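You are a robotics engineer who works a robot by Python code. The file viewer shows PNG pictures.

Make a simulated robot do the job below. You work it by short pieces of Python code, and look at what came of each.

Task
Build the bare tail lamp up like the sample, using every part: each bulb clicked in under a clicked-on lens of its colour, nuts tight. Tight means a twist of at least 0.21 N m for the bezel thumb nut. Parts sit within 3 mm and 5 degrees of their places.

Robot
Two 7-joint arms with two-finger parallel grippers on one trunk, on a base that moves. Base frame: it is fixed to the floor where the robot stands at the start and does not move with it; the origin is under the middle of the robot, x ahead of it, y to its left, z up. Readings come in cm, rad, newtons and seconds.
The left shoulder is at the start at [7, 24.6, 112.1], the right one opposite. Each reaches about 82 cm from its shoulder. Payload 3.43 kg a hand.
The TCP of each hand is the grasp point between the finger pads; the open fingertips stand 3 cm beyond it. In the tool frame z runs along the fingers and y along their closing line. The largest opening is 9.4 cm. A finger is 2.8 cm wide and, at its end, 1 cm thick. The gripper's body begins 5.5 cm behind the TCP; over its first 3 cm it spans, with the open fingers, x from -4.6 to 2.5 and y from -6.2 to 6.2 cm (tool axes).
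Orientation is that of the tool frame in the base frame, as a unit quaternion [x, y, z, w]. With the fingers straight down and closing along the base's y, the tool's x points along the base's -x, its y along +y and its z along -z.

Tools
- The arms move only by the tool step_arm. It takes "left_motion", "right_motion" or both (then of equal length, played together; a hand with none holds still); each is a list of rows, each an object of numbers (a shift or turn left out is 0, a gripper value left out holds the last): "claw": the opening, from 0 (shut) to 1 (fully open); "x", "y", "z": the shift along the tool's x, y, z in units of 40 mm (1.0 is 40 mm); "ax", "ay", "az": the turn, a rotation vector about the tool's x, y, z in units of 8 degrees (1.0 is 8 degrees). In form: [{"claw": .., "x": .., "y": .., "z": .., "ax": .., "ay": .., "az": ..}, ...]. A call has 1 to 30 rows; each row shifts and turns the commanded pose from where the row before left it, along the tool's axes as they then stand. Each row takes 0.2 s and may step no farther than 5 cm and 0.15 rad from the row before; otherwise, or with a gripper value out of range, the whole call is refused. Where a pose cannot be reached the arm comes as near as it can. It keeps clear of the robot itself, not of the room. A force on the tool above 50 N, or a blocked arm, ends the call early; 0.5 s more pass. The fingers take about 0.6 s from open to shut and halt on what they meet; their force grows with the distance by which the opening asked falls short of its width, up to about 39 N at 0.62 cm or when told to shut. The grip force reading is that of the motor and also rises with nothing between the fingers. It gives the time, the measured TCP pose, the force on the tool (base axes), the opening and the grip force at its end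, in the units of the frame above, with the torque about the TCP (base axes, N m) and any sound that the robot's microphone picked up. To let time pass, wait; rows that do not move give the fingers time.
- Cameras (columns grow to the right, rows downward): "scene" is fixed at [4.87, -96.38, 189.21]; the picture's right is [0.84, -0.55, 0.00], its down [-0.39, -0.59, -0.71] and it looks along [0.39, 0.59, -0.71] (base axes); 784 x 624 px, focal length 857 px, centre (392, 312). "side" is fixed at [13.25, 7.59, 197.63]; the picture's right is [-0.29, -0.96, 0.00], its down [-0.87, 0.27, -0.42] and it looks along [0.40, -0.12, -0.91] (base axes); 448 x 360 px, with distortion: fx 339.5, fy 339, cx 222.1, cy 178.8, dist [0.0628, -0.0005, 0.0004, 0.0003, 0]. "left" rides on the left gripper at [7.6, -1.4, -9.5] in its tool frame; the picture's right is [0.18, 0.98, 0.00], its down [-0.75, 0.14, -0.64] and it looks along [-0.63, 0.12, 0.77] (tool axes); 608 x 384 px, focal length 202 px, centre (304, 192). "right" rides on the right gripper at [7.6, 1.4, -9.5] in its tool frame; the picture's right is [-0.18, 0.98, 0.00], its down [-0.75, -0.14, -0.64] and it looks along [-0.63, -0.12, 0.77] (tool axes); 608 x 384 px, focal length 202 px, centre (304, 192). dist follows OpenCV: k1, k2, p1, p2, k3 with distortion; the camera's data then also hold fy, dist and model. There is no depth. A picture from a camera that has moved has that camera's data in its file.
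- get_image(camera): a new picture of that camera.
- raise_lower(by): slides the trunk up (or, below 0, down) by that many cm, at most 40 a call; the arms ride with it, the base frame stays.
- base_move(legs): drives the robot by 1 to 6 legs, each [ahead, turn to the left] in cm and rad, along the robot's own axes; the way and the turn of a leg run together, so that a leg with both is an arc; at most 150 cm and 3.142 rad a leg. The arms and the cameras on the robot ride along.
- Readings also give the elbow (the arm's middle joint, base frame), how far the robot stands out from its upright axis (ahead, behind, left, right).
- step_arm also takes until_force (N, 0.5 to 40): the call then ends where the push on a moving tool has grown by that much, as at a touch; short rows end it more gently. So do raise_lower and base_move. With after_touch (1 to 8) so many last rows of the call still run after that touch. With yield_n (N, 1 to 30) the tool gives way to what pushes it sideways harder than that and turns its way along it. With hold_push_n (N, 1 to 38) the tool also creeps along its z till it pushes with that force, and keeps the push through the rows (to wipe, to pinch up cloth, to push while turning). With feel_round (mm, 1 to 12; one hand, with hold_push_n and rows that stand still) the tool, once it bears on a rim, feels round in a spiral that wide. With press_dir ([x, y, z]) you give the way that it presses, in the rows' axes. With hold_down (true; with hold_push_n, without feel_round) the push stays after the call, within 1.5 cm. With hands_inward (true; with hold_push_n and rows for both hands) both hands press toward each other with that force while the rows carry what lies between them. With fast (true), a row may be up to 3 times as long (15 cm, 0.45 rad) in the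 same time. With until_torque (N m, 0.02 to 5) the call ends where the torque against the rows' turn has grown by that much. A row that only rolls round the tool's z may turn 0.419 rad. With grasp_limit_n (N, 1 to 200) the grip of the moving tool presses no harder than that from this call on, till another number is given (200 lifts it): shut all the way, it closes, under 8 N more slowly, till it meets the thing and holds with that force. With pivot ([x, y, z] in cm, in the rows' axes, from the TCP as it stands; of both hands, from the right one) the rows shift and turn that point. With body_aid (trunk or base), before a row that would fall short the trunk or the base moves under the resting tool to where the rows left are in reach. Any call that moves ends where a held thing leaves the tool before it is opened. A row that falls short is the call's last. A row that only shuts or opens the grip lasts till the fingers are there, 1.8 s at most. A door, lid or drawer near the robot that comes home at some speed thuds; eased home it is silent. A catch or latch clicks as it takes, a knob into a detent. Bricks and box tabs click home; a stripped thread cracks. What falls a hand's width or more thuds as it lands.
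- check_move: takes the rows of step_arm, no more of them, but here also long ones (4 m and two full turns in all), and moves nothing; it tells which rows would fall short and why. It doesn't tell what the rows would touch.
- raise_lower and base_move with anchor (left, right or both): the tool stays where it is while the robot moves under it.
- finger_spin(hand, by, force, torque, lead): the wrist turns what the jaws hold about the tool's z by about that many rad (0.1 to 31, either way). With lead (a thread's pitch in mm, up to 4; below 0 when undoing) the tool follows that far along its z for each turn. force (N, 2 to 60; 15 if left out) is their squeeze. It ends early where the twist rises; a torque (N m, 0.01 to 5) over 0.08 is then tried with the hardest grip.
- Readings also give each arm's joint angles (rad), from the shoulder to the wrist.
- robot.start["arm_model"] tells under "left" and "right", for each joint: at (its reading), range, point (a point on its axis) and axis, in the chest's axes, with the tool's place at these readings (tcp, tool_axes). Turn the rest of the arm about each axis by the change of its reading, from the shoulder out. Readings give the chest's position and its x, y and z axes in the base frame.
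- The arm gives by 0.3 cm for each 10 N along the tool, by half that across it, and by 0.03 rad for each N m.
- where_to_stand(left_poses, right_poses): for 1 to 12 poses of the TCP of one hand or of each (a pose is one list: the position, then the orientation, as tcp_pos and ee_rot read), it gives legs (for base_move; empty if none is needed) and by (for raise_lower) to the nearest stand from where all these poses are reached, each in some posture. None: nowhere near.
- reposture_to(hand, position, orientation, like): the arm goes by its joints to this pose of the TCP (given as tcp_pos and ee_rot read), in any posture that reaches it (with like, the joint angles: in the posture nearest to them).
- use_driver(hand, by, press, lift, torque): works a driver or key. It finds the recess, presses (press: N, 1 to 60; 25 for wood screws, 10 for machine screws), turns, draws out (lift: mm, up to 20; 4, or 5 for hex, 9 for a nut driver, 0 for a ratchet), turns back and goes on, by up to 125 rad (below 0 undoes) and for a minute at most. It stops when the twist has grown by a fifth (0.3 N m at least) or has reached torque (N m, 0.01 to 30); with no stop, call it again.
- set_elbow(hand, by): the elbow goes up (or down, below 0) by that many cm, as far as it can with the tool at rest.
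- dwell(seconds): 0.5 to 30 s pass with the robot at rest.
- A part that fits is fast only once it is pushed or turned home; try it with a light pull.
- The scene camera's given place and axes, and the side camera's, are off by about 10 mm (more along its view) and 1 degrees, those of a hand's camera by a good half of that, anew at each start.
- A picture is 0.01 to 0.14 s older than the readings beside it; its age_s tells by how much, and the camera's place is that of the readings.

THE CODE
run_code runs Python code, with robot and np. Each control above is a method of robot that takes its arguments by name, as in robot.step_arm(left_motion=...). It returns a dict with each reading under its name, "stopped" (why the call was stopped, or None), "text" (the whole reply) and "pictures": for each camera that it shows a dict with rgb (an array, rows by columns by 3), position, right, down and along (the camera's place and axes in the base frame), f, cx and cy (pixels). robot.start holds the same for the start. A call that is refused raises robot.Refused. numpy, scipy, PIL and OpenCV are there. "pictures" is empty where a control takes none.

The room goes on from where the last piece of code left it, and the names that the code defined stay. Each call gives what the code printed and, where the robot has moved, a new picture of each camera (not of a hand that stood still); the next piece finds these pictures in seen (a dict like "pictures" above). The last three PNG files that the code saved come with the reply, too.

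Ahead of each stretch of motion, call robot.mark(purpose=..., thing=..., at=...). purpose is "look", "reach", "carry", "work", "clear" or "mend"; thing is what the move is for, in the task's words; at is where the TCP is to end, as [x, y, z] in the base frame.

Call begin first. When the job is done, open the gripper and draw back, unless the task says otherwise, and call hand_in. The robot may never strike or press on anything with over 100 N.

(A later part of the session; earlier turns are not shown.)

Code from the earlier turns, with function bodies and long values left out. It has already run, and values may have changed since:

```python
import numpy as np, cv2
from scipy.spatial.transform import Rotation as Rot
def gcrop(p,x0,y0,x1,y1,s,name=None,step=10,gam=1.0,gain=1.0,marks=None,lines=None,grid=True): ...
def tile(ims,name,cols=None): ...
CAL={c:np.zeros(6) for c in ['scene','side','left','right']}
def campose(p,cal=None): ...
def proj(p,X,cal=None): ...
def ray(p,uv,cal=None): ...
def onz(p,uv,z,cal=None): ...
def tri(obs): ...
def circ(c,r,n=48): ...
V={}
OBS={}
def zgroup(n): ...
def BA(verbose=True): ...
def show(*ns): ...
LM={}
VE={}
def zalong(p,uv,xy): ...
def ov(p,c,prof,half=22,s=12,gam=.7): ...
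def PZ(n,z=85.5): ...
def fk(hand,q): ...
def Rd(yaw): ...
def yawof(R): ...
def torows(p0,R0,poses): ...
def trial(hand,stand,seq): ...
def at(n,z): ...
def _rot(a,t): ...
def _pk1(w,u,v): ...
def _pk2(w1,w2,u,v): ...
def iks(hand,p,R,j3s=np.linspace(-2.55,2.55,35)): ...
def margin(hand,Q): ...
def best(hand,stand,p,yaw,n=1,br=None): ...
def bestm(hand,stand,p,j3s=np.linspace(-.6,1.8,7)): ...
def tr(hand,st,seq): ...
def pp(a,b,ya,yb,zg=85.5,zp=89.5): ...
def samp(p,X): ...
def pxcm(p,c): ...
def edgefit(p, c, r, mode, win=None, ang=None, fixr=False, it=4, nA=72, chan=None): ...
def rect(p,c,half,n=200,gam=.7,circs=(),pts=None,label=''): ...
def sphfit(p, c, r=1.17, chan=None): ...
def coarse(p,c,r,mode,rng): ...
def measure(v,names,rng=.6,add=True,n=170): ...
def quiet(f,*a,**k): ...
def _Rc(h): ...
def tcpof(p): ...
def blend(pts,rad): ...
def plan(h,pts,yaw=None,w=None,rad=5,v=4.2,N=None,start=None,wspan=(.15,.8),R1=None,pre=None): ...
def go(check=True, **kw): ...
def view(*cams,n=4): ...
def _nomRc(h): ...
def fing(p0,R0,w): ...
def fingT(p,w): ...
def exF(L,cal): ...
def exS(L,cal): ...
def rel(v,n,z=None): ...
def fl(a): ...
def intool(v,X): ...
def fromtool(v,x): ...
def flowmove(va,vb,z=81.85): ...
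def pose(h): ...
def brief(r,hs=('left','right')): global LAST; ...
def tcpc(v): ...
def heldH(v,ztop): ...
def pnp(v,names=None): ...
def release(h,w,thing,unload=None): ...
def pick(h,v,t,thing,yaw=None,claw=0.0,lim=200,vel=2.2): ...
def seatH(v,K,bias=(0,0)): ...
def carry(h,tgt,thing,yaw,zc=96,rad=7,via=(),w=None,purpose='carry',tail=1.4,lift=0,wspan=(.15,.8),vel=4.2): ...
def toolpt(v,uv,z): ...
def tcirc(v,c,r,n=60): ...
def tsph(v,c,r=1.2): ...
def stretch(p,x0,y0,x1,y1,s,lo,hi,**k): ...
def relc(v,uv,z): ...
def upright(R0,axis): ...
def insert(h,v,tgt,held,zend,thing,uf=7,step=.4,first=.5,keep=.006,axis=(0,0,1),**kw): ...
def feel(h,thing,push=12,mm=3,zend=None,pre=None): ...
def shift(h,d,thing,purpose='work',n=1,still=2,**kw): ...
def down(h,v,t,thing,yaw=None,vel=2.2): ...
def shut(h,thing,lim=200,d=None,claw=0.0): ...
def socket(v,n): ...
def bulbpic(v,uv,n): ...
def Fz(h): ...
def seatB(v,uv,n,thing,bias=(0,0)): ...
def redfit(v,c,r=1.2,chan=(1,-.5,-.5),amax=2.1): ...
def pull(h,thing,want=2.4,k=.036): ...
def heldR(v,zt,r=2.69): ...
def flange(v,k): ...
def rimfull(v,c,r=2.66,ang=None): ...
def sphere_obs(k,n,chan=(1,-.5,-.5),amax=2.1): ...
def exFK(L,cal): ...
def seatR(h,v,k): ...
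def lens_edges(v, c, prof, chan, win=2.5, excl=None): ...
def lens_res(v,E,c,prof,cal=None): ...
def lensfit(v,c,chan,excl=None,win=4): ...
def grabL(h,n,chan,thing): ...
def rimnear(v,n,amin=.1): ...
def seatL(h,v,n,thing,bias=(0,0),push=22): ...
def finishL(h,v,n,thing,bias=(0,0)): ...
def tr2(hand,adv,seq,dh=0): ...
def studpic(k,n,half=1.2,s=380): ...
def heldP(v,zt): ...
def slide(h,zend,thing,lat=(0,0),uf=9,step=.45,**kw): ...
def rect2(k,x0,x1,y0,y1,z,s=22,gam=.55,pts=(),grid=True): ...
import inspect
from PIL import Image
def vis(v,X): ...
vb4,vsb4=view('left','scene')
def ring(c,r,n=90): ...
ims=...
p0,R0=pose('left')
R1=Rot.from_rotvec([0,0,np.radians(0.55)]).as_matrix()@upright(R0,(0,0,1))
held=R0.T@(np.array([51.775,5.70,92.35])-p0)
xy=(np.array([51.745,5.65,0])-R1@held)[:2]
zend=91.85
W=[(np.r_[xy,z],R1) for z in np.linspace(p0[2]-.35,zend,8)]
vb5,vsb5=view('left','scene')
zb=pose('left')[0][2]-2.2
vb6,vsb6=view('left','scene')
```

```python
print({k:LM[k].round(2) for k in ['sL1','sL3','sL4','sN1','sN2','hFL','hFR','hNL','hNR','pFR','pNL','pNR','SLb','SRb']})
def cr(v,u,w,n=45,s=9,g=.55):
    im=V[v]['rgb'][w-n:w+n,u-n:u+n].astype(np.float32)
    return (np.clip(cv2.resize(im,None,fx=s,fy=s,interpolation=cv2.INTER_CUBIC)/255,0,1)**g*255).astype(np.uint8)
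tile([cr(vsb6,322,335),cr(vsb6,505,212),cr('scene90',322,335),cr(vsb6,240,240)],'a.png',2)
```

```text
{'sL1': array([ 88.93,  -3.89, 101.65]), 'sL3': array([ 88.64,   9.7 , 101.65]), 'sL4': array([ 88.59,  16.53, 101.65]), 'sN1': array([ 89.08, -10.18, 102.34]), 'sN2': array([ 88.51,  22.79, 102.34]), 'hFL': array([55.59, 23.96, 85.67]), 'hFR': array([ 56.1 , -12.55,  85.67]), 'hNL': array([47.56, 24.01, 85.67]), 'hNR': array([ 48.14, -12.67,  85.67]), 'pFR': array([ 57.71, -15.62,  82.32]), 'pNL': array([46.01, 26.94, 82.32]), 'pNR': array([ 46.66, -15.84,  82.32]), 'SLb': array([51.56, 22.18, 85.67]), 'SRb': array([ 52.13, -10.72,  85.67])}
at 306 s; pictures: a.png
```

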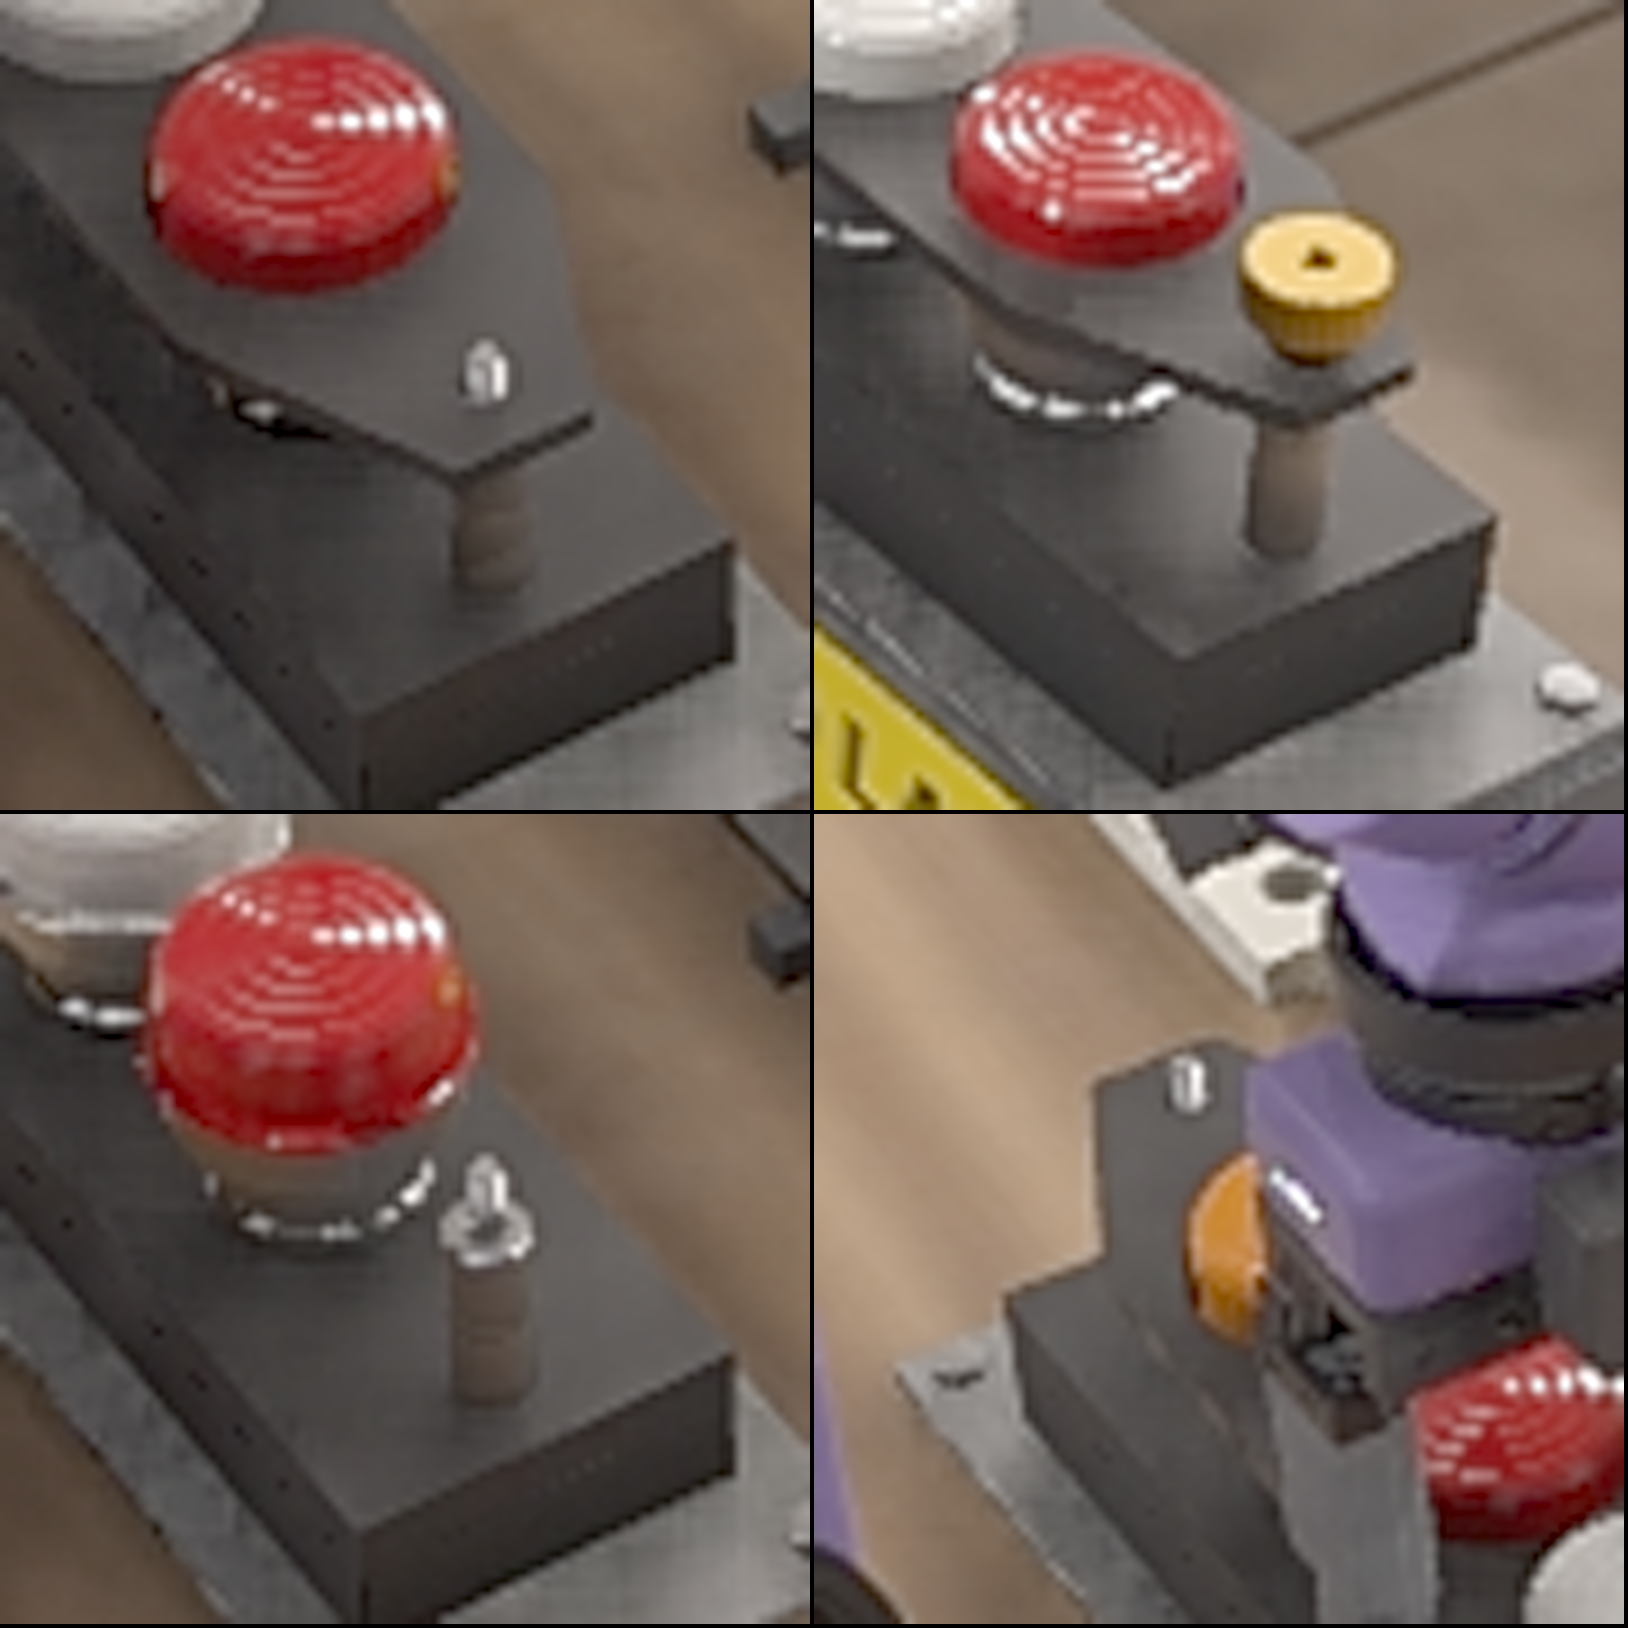

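```python
p=V[vsb6]; cal=CAL['scene']
def px(u0,w0,a,b): return np.array([u0-45+a/9,w0-45+b/9])
def heights(u0,w0,hn,hf,bn,bf,zh):
    Hn=onz(p,px(u0,w0,*hn),zh,cal); Hf=onz(p,px(u0,w0,*hf),zh,cal); mid=(Hn+Hf)/2; e=(Hf-Hn)/np.linalg.norm(Hf-Hn); n=np.array([-e[1],e[0],0])
    print('housing width',np.linalg.norm(Hf-Hn).round(2))
    for dz in (4.1,4.3,4.5,4.7):
        a=onz(p,px(u0,w0,*bn),zh+dz,cal); b=onz(p,px(u0,w0,*bf),zh+dz,cal); m=(a+b)/2-mid
        print(dz,'across',(m@e).round(2),'along',(m@n).round(2),'w',np.linalg.norm(a-b).round(2))
heights(322,335,(360,712),(733,537),(456,474),(592,412),85.7)
heights(505,212,(366,657),(682,517),(489,410),(598,361),95.78)
```

```text
housing width 7.87
4.1 across 0.05 along 0.65 w 2.81
4.3 across -0.05 along 0.48 w 2.81
4.5 across -0.14 along 0.31 w 2.8
4.7 across -0.23 along 0.14 w 2.8
housing width 7.84
4.1 across 0.49 along 0.77 w 2.71
4.3 across 0.3 along 0.58 w 2.7
4.5 across 0.11 along 0.39 w 2.7
4.7 across -0.08 along 0.2 w 2.69
at 306 s; pictures: none, as the robot has not moved
```

```python
r=release('left',9.4,'bezel',unload=5.6)
vR,vl7=view('right','left')
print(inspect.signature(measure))
m=measure(vR,['N2']); print(m, OBS.get(vR))
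print(relc(vR,OBS[vR]['N2'],83.64), pose('right'), LM['N2'])
uv=OBS[vR]['N2']
im=cr(vR,int(uv[0]),int(uv[1]),n=40,s=10,g=.7)
Image.fromarray(im).save('a.png')
```

```text
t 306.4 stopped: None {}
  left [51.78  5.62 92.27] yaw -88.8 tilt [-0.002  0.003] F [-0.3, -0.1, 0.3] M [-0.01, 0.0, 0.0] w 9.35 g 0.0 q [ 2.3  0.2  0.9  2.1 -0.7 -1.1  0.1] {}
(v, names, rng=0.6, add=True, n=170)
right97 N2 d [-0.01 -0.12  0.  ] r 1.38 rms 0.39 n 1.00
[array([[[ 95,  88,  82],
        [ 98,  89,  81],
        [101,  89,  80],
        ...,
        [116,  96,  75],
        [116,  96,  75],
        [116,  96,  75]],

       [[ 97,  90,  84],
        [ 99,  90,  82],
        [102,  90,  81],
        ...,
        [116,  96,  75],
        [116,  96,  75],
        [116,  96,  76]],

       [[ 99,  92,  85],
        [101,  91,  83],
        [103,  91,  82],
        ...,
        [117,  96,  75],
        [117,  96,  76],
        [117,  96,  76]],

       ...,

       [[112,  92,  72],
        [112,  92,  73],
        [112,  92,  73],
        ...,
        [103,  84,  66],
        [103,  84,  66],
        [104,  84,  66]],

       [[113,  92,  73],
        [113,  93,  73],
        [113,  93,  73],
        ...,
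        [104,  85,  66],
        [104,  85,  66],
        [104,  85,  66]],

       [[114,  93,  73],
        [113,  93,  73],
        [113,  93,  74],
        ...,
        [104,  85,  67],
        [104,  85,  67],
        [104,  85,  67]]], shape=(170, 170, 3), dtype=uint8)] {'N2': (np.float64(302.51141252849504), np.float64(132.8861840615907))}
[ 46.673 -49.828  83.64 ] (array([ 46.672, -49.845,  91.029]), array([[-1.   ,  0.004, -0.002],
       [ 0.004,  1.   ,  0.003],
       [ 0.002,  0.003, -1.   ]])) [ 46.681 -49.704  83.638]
at 306 s; pictures: scene, left, side, a.png
```

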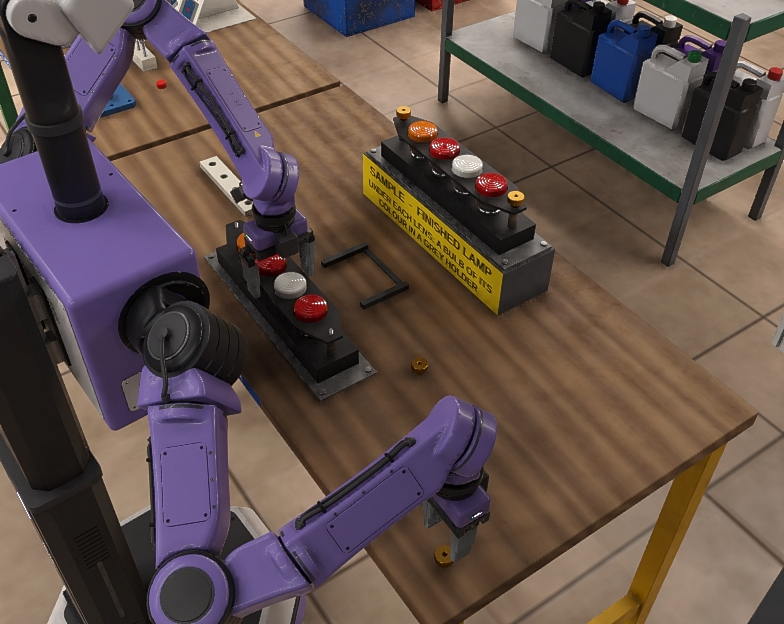

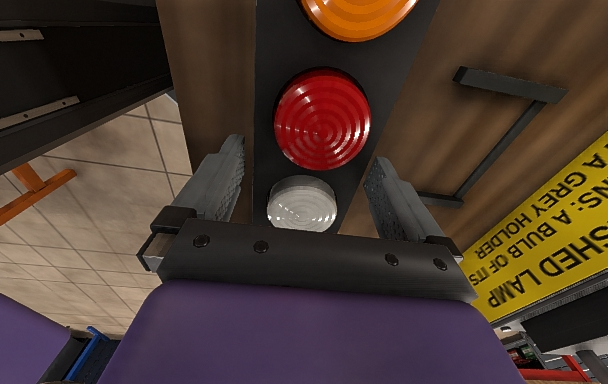

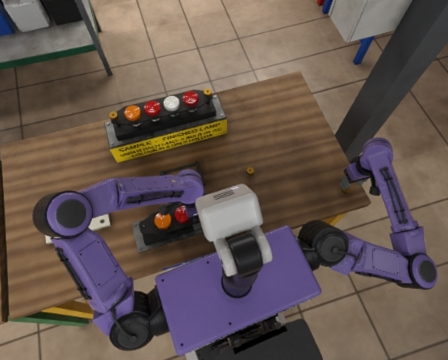

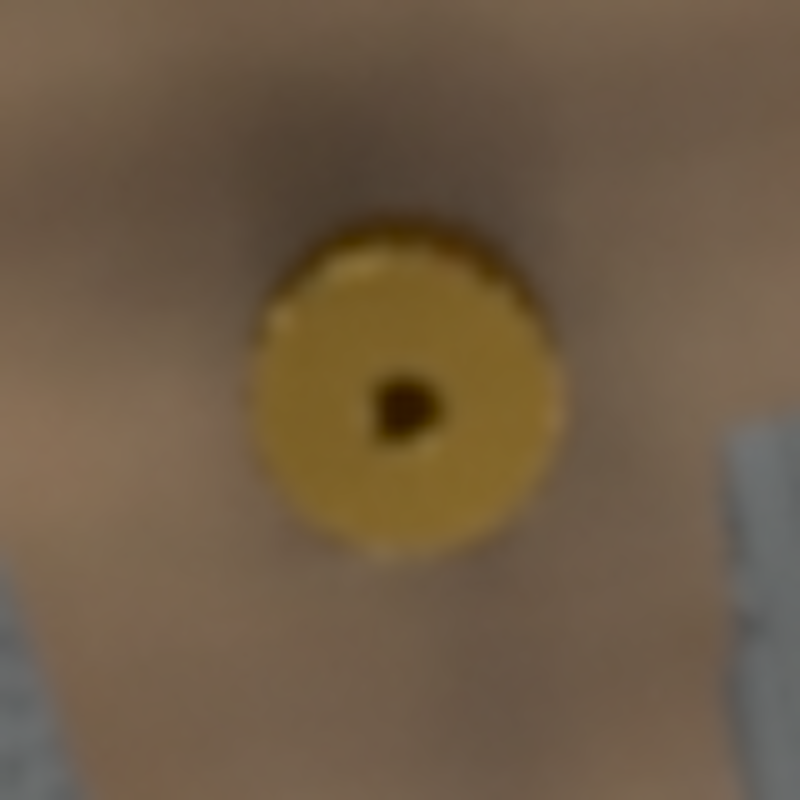

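```python
p0,R0=pose('left')
robot.mark(purpose='clear',thing='bezel',at=[56,46,101])
rows,W=plan('left',[[p0[0],p0[1],101],[56,46,101]],yaw=-89,rad=4,start=(p0,R0))
c=robot.check_move(left_motion=rows); print(c['text'][:200], len(rows))
print(np.array([w[0] for w in W]).round(1)[:7])
if 'every row is in reach' in c['text']:
    brief(robot.step_arm(left_motion=rows),('left',))
    r=down('right',vR,[46.67,-49.80,85.6],'bezel thumb nut',yaw=None)
    vn,vs8=view('right','scene')
    m=measure(vn,['N2']); X=relc(vn,OBS[vn]['N2'],83.64); print(X,intool(vn,X))
    uv=OBS[vn]['N2']
    tile([cr(vn,int(uv[0]),int(uv[1]),n=60,s=7,g=.7),cr(vs8,285,290,n=84,s=5)],'a.png',2)
```

```text
every row is in reach 13
[[ 51.8   5.6  94.4]
 [ 51.8   5.7  98.1]
 [ 52.1   8.4 100.9]
 [ 52.5  12.5 101. ]
 [ 52.9  16.6 101. ]
 [ 53.4  20.8 101. ]
 [ 53.8  24.9 101. ]]
t 309.6 stopped: None {}
  left [ 55.92  46.07 100.8 ] yaw -88.8 tilt [ 0.001 -0.007] F [0.3, -0.8, -0.3] M [0.02, 0.0, -0.01] w 9.35 g 0.1 q [ 2.7  1.5  0.6  2.  -0.7 -2.1 -0.5] {}
t 311.0 stopped: None {}
  right [ 46.8  -49.61  85.42] yaw -0.2 tilt [-0.002  0.004] F [-0.2, -0.2, 0.2] M [0.0, -0.03, -0.01] w 4.87 g 0.2 q [ 2.2  2.4  1.   2.2 -1.2 -2.2  0.7] {}
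right98 N2 d [ 0.07 -0.02  0.  ] r 1.40 rms 0.45 n 1.00
[ 46.754 -49.721  83.64 ] [ 0.041 -0.13   1.822]
at 311 s; pictures: scene, right, left, side, a.png
```

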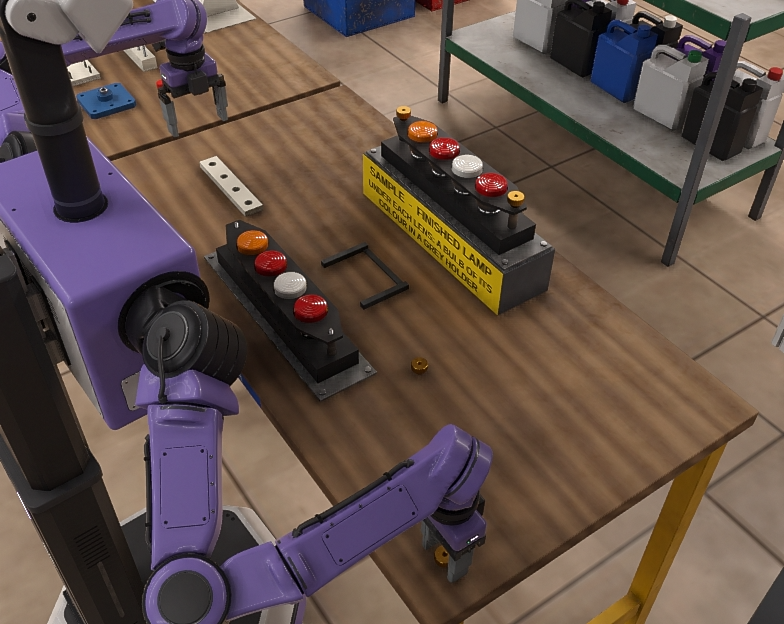

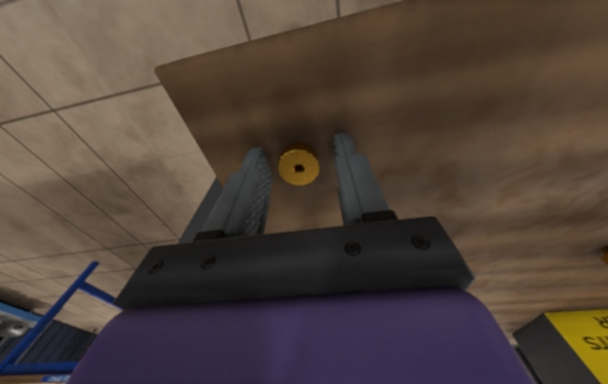

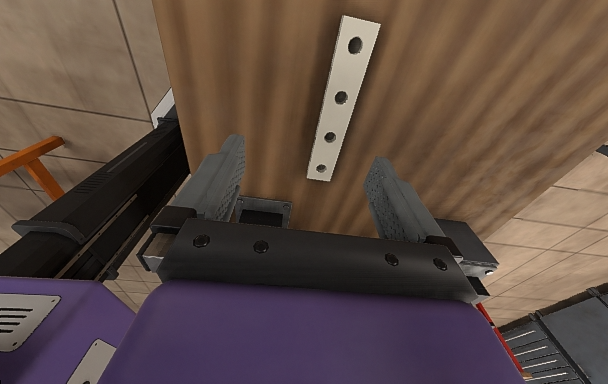

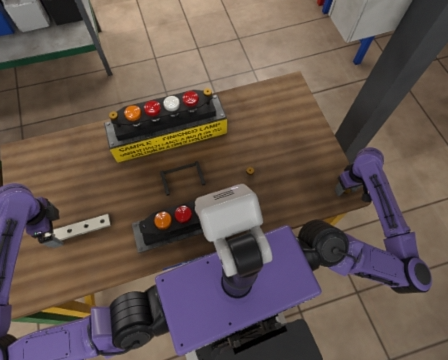

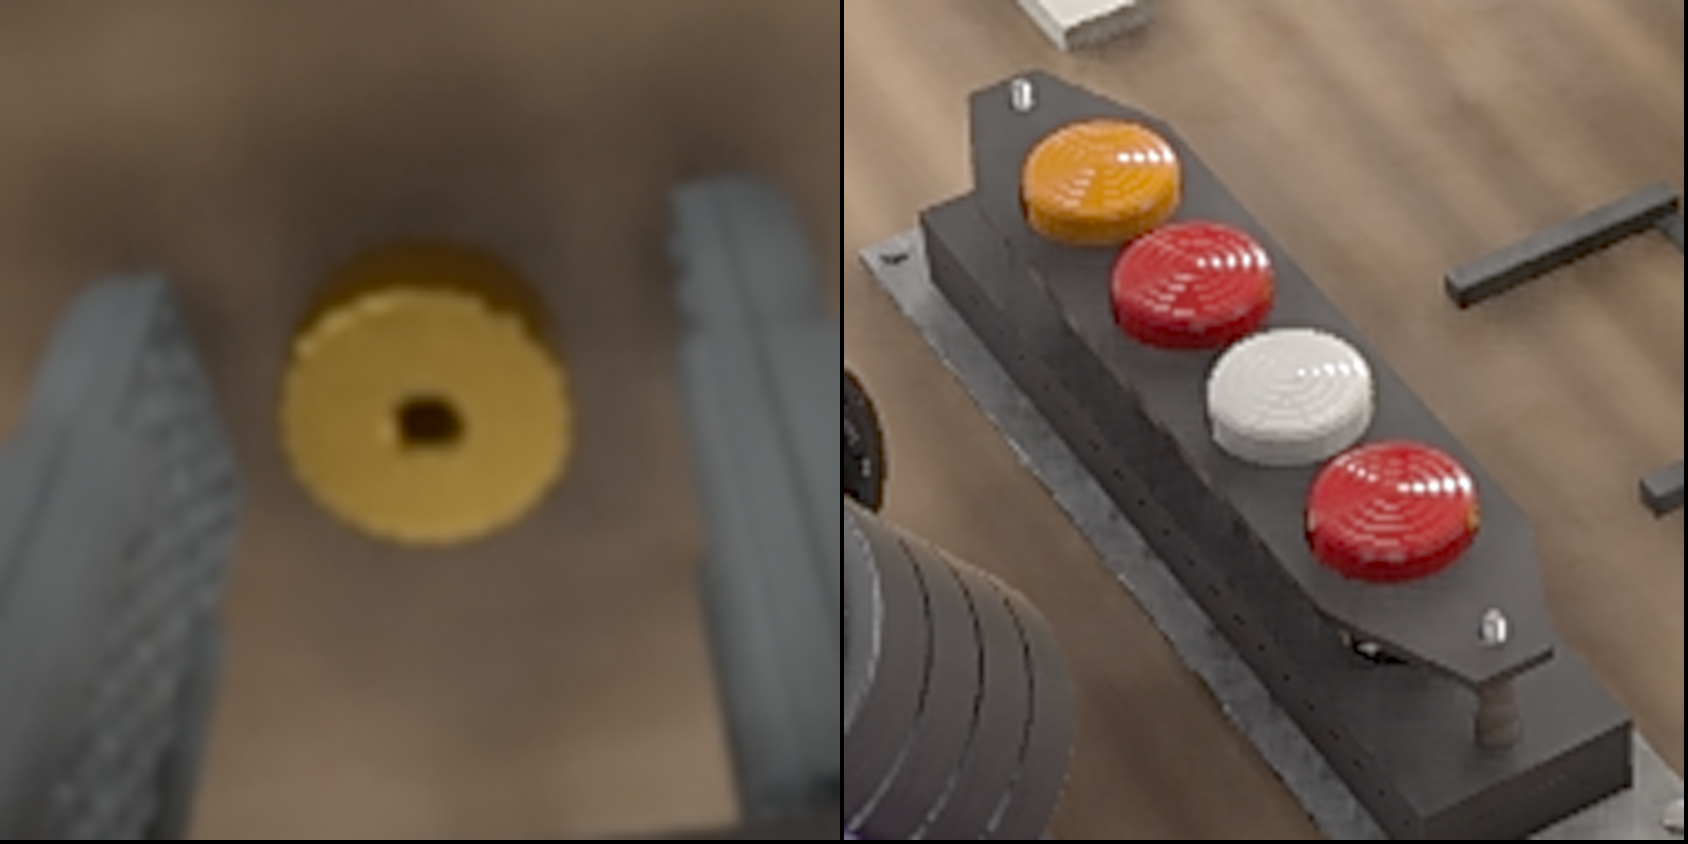

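```python
r=shut('right','bezel thumb nut',lim=25,d=(0.03,-0.08,-0.05))
vn2=view('right')
vn2=vn2 if isinstance(vn2,str) else vn2[0]
m=measure(vn2,['N2']); X=relc(vn2,OBS[vn2]['N2'],83.64); print(X,intool(vn2,X))
uv=OBS[vn2]['N2']
tile([cr(vn2,int(uv[0]),int(uv[1]),n=60,s=7,g=.7),cv2.resize(m[0],(840,840))],'a.png',2)
```

```text
t 312.3 stopped: None {}
  right [ 46.71 -49.73  85.66] yaw -0.2 tilt [-0.002  0.004] F [-0.4, 0.5, 0.3] M [0.01, 0.03, 0.01] w 2.66 g 22.4 q [ 2.2  2.4  1.   2.2 -1.2 -2.2  0.7] {}
right99 N2 d [ 0.06 -0.05  0.  ] r 1.42 rms 0.48 n 0.79
[ 46.744 -49.758  83.64 ] [-0.093 -0.019  2.084]
at 312 s; pictures: scene, right, side, a.png
```

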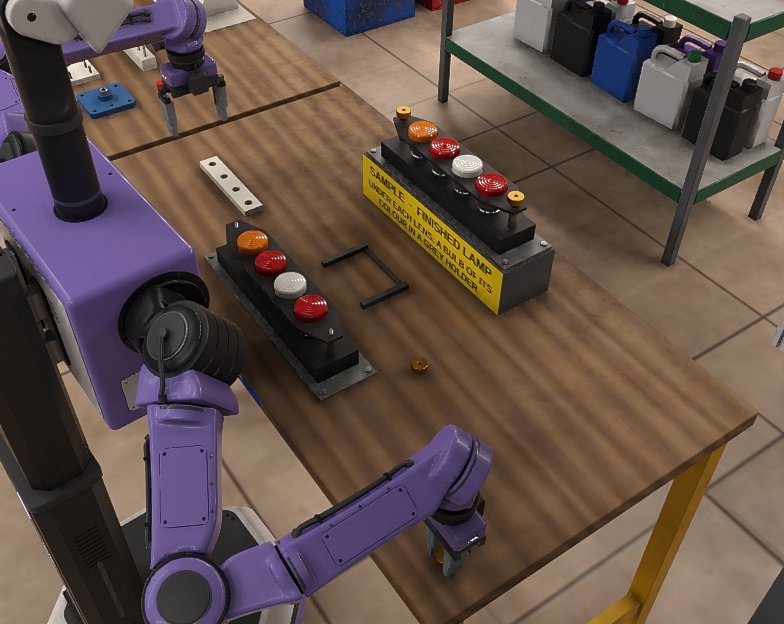

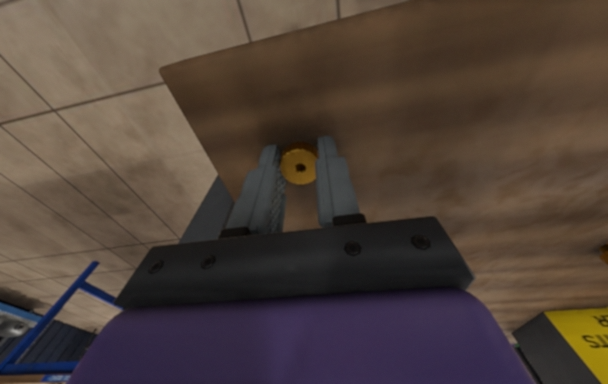

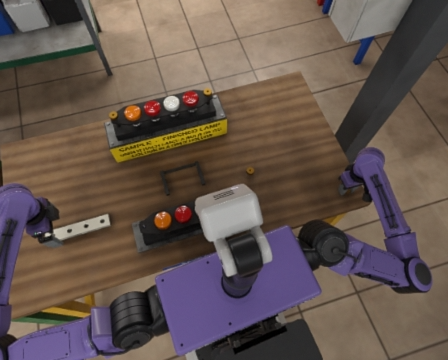

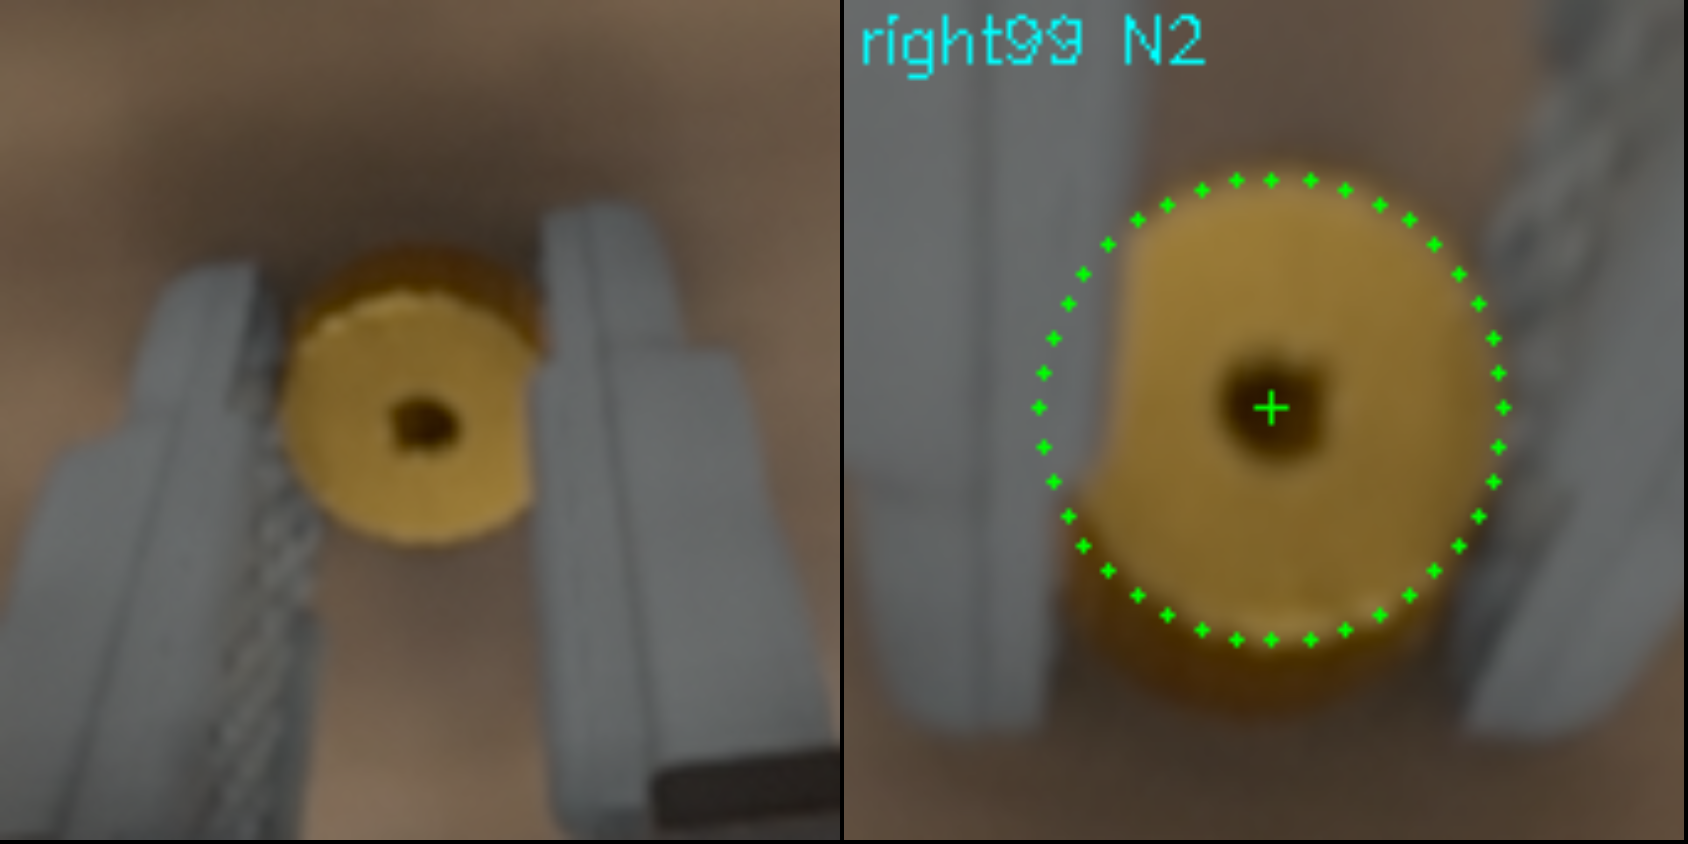

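```python
r=carry('right',[52.10,-10.68,97.9],'bezel thumb nut',0,zc=95,rad=7,via=[[54,-42,97],[58,-24,100]],lift=1.2,tail=1.2)
if r is not None:
    vn3,vs9=view('right','scene')
    print(pose('right'))
    uv=proj(V[vn3],LM['SRt'],CAL['right']); print(uv)
    tile([cr(vn3,int(uv[0]),int(uv[1]),n=60,s=7,g=.6),rect2(vn3,49.1,55.1,-13.7,-7.7,91.15,s=140,pts=[ring(LM['SRt'],.3,24)])],'a.png',2)
```

```text
t 316.2 stopped: None {}
  right [ 52.07 -10.62  97.69] yaw -0.2 tilt [ 0.006 -0.008] F [-1.0, 0.5, -0.3] M [0.03, -0.03, 0.01] w 2.66 g 22.2 q [ 2.   1.   1.4  2.4 -0.8 -1.8  2.1] {}
(array([ 52.066, -10.623,  97.693]), array([[-1.   ,  0.003,  0.006],
       [ 0.003,  1.   , -0.008],
       [-0.006, -0.008, -1.   ]]))
[301.732 139.051]
at 316 s; pictures: scene, right, side, a.png
```

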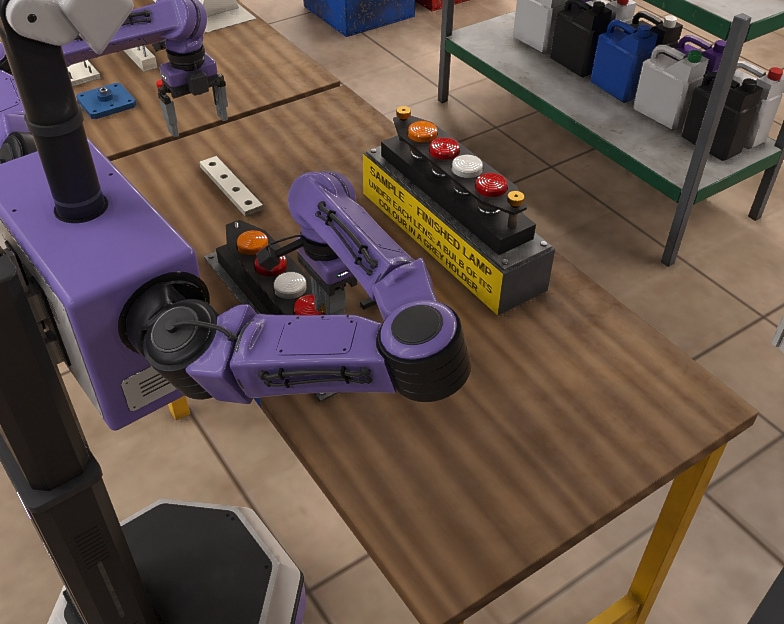

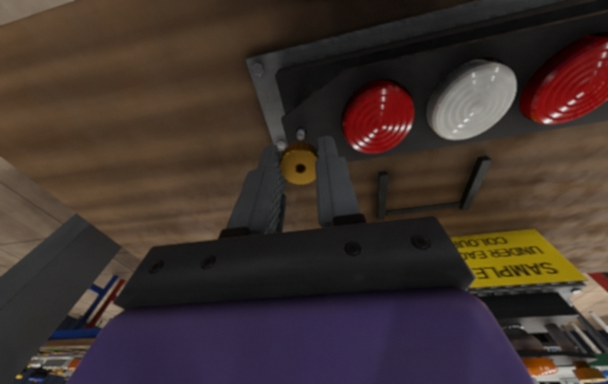

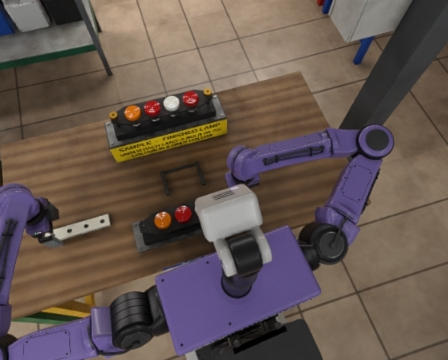

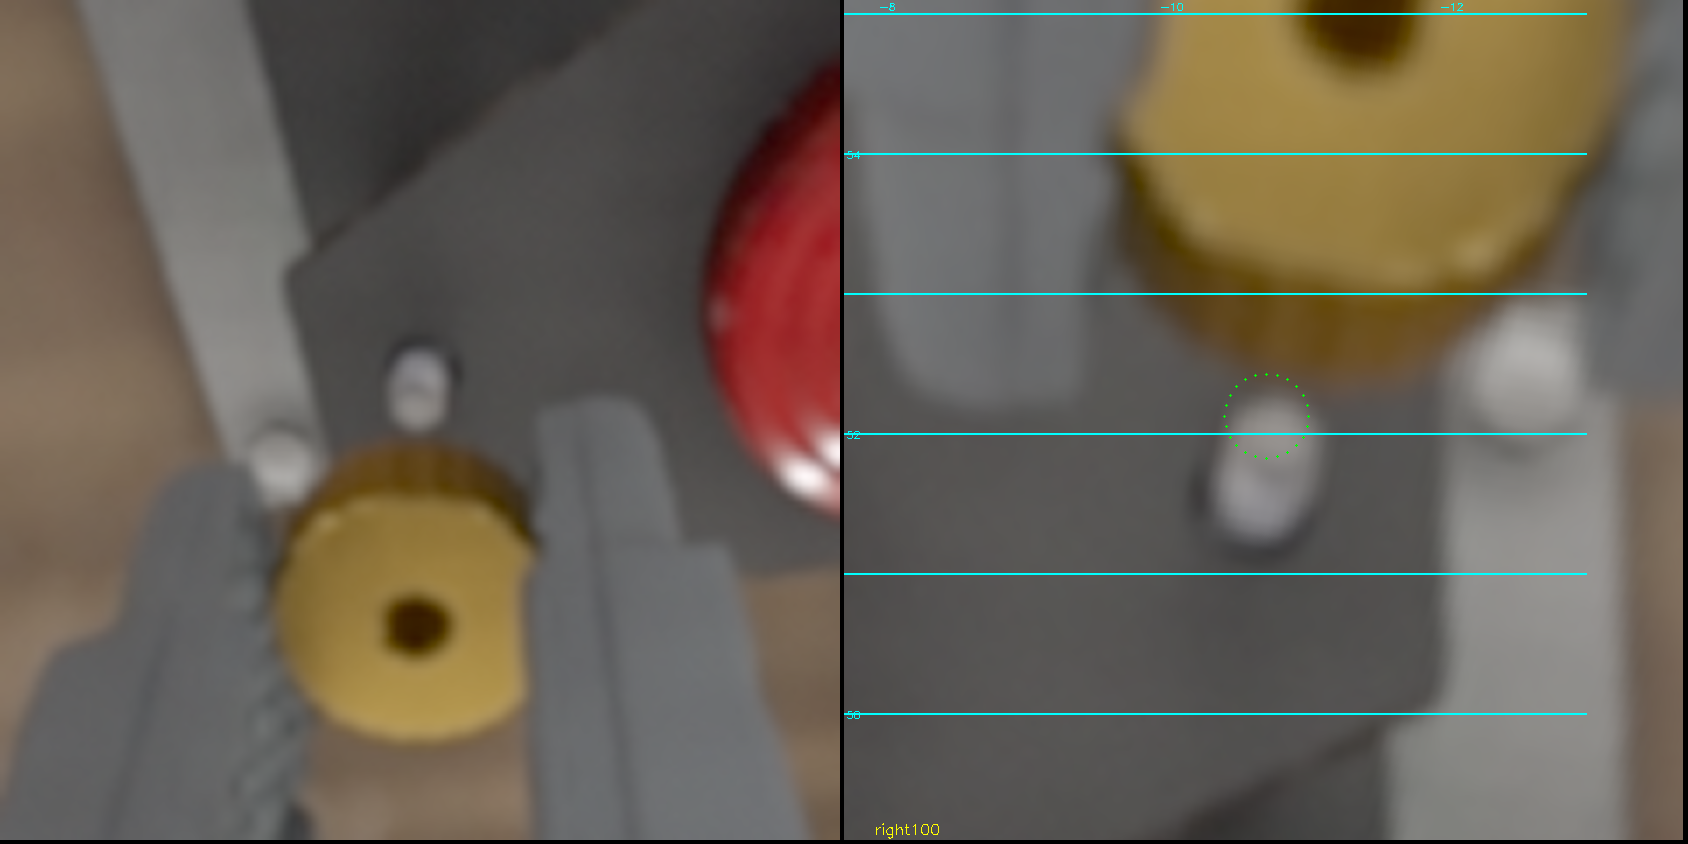

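```python
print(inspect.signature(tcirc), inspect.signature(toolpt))
def nutin(v,zt=2.0):
    p0,R0=tcpc(v); LM['Nh']=p0+R0@np.array([-0.05,-0.03,zt]); m=measure(v,['Nh'],add=True); uv=OBS[v].pop('Nh'); X=relc(v,uv,LM['Nh'][2]); del LM['Nh']
    return intool(v,X),m[0]
for v in (vn2,vn3):
    t,m=nutin(v); print(v,t.round(3))
# stud tip: centroid of hole and blob
def blob(v,uv,n=9,th=.5):
    im=V[v]['rgb'].astype(float).mean(-1); u,w=int(uv[0]),int(uv[1]); return im[w-n:w+n+1,u-n:u+n+1].round().astype(int),(u-n,w-n)
b,o=blob(vn3,(300,135)); print(o); print(b)
```

```text
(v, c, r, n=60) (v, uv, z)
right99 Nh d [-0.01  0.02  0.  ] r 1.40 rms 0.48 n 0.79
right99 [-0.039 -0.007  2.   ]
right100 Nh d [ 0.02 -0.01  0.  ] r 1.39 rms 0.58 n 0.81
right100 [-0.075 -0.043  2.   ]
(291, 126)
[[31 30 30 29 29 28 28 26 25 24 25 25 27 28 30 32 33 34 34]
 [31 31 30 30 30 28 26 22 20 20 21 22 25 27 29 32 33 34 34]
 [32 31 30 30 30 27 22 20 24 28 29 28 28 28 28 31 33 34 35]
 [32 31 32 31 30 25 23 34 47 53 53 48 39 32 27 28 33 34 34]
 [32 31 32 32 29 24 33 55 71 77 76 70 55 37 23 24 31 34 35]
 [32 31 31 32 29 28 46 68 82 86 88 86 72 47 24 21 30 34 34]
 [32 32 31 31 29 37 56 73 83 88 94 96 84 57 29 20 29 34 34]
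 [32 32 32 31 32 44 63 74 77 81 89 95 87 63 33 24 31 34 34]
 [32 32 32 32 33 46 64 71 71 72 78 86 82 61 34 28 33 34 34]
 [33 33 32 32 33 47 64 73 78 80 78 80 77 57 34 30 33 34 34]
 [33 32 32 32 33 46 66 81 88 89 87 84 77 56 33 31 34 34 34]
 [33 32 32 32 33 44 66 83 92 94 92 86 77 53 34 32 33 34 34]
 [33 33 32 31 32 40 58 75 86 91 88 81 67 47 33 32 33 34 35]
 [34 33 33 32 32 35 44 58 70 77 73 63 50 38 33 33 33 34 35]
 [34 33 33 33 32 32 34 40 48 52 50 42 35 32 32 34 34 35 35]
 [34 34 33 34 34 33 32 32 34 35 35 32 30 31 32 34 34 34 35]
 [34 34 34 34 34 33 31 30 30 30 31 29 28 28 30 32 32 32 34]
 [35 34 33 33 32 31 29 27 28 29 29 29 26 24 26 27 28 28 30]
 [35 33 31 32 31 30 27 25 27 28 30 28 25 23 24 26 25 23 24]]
at 316 s; pictures: none, as the robot has not moved
```

```python
S=relc(vn3,(300.7,136.4),91.05); print(S, intool(vn3,S))
tgt=0.75*S[:2]+0.25*LM['SRt'][:2]
held=np.array([-0.06,-0.04,3.85])
r=insert('right',vn3,tgt,held,94.2,'bezel thumb nut',uf=4,step=.4,first=.9)
vn4,vs10=view('right','scene')
print(pose('right')[0]); t,m=nutin(vn4); print(t)
tile([cr(vn4,300,160,n=60,s=7,g=.6),cr(vs10,325,320,n=42,s=10)],'a.png',2)
```

```text
[ 51.925 -10.772  91.05 ] [ 0.087 -0.109  6.637]
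shift [-0.07 -0.1 ] to [ 51.92 -10.72]
t 318.8 stopped: stopped in row 8 (right hand): the force on the tool changed by as much as was asked; the commanded pose now lies on the row's line, as far along as the tool got {}
  right [ 51.94 -10.68  94.54] yaw -0.0 tilt [0.002 0.005] F [1.7, 2.5, 1.6] M [-0.02, 0.0, 0.0] w 2.54 g 23.0 q [ 1.9  1.   1.3  2.4 -0.9 -1.7  2. ] {}
[ 51.938 -10.681  94.543]
right101 Nh d [ 0.21 -0.    0.  ] r 1.37 rms 0.31 n 0.79
[-0.257 -0.032  2.001]
at 319 s; pictures: scene, right, side, a.png
```

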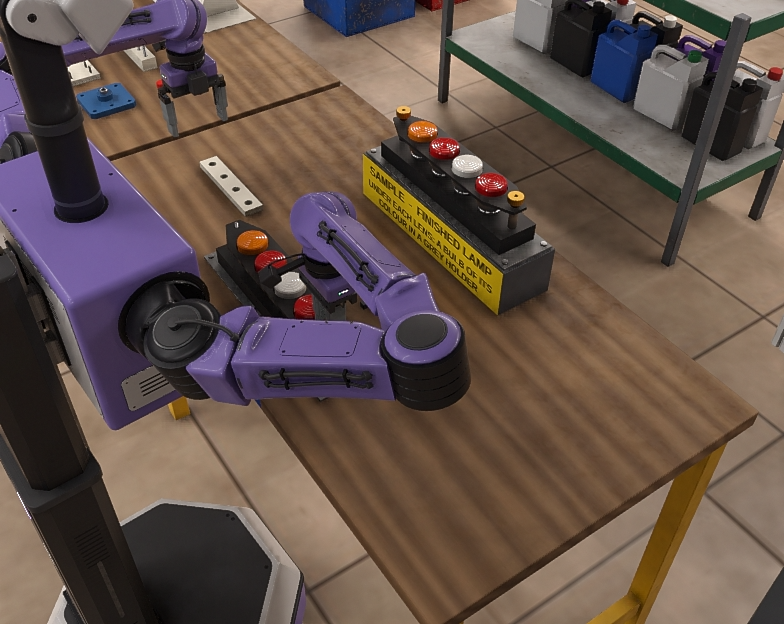

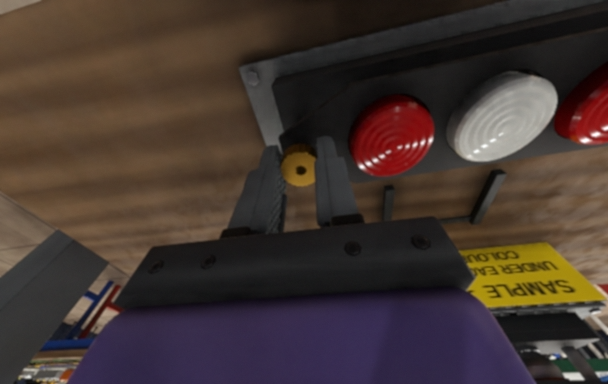

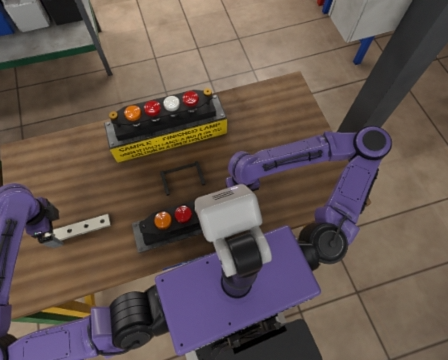

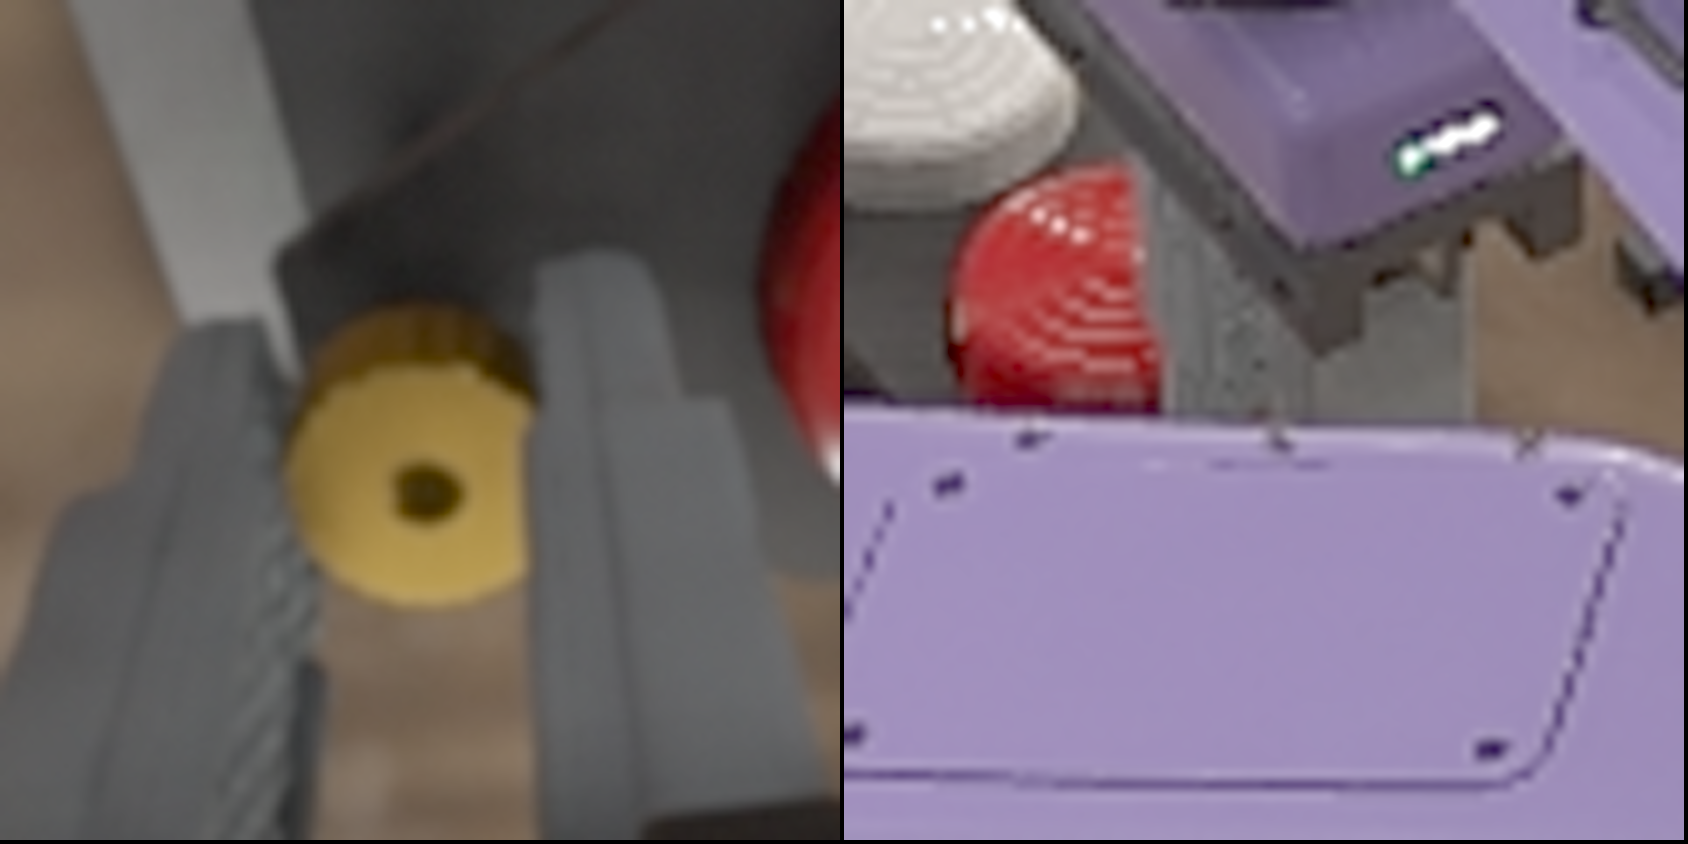

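```python
def rect3(k,c,half,z,s=60,gam=.55,pts=()):
    p=V[k]; cal=CAL[p['cam']]+VE.get(k,0); hx,hy=half; ys=c[1]+hy-(np.arange(int(2*hy*s))+.5)/s; xs=c[0]+hx-(np.arange(int(2*hx*s))+.5)/s
    X=np.stack([xs[:,None]+0*ys[None],ys[None]+0*xs[:,None],z+0*xs[:,None]*ys[None]],-1); uv=proj(p,X,cal).astype(np.float32)-.5
    im=cv2.remap(p['rgb'].astype(np.float32),uv[...,0],uv[...,1],cv2.INTER_CUBIC); im=(np.clip(im/255,0,1)**gam*255).astype(np.uint8).copy()
    for L in pts:
        for q in L: cv2.circle(im,(int((c[1]+hy-q[1])*s),int((c[0]+hx-q[0])*s)),1,(0,255,0),-1)
    cv2.putText(im,k+' z%.2f'%z,(8,im.shape[0]-6),0,.5,(255,255,0),1); return im
e=np.array([np.cos(np.radians(91)),np.sin(np.radians(91))]); nrm=np.array([e[1],-e[0]])
c0=np.array([51.845,5.73])
def bez():
    P=[(-18,-1.4),(-18,1.4),(-12.6,3.93),(12.6,3.93),(18,1.4),(18,-1.4),(12.6,-3.93),(-12.6,-3.93),(-18,-1.4)]; out=[]
    for a,b in zip(P[:-1],P[1:]):
        n=int(np.hypot(a[0]-b[0],a[1]-b[1])*4)
        for t in np.linspace(0,1,n): q=np.array(a)*(1-t)+np.array(b)*t; out.append(c0+e*q[0]+nrm*q[1])
    return np.array(out)
pts=[bez()]+[ring(c0+e*a,2.8) for a in(-10.2,-3.4,3.4,10.2)]+[ring(LM['SRt'],.3,20),ring(LM['SLt'],.3,20)]
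tile([rect3(v,(52,-4),(5.5,10.5),90.15,s=70,pts=pts) for v in (vn3,vn4)],'a.png',1)
```

```text
at 319 s; pictures: a.png
```

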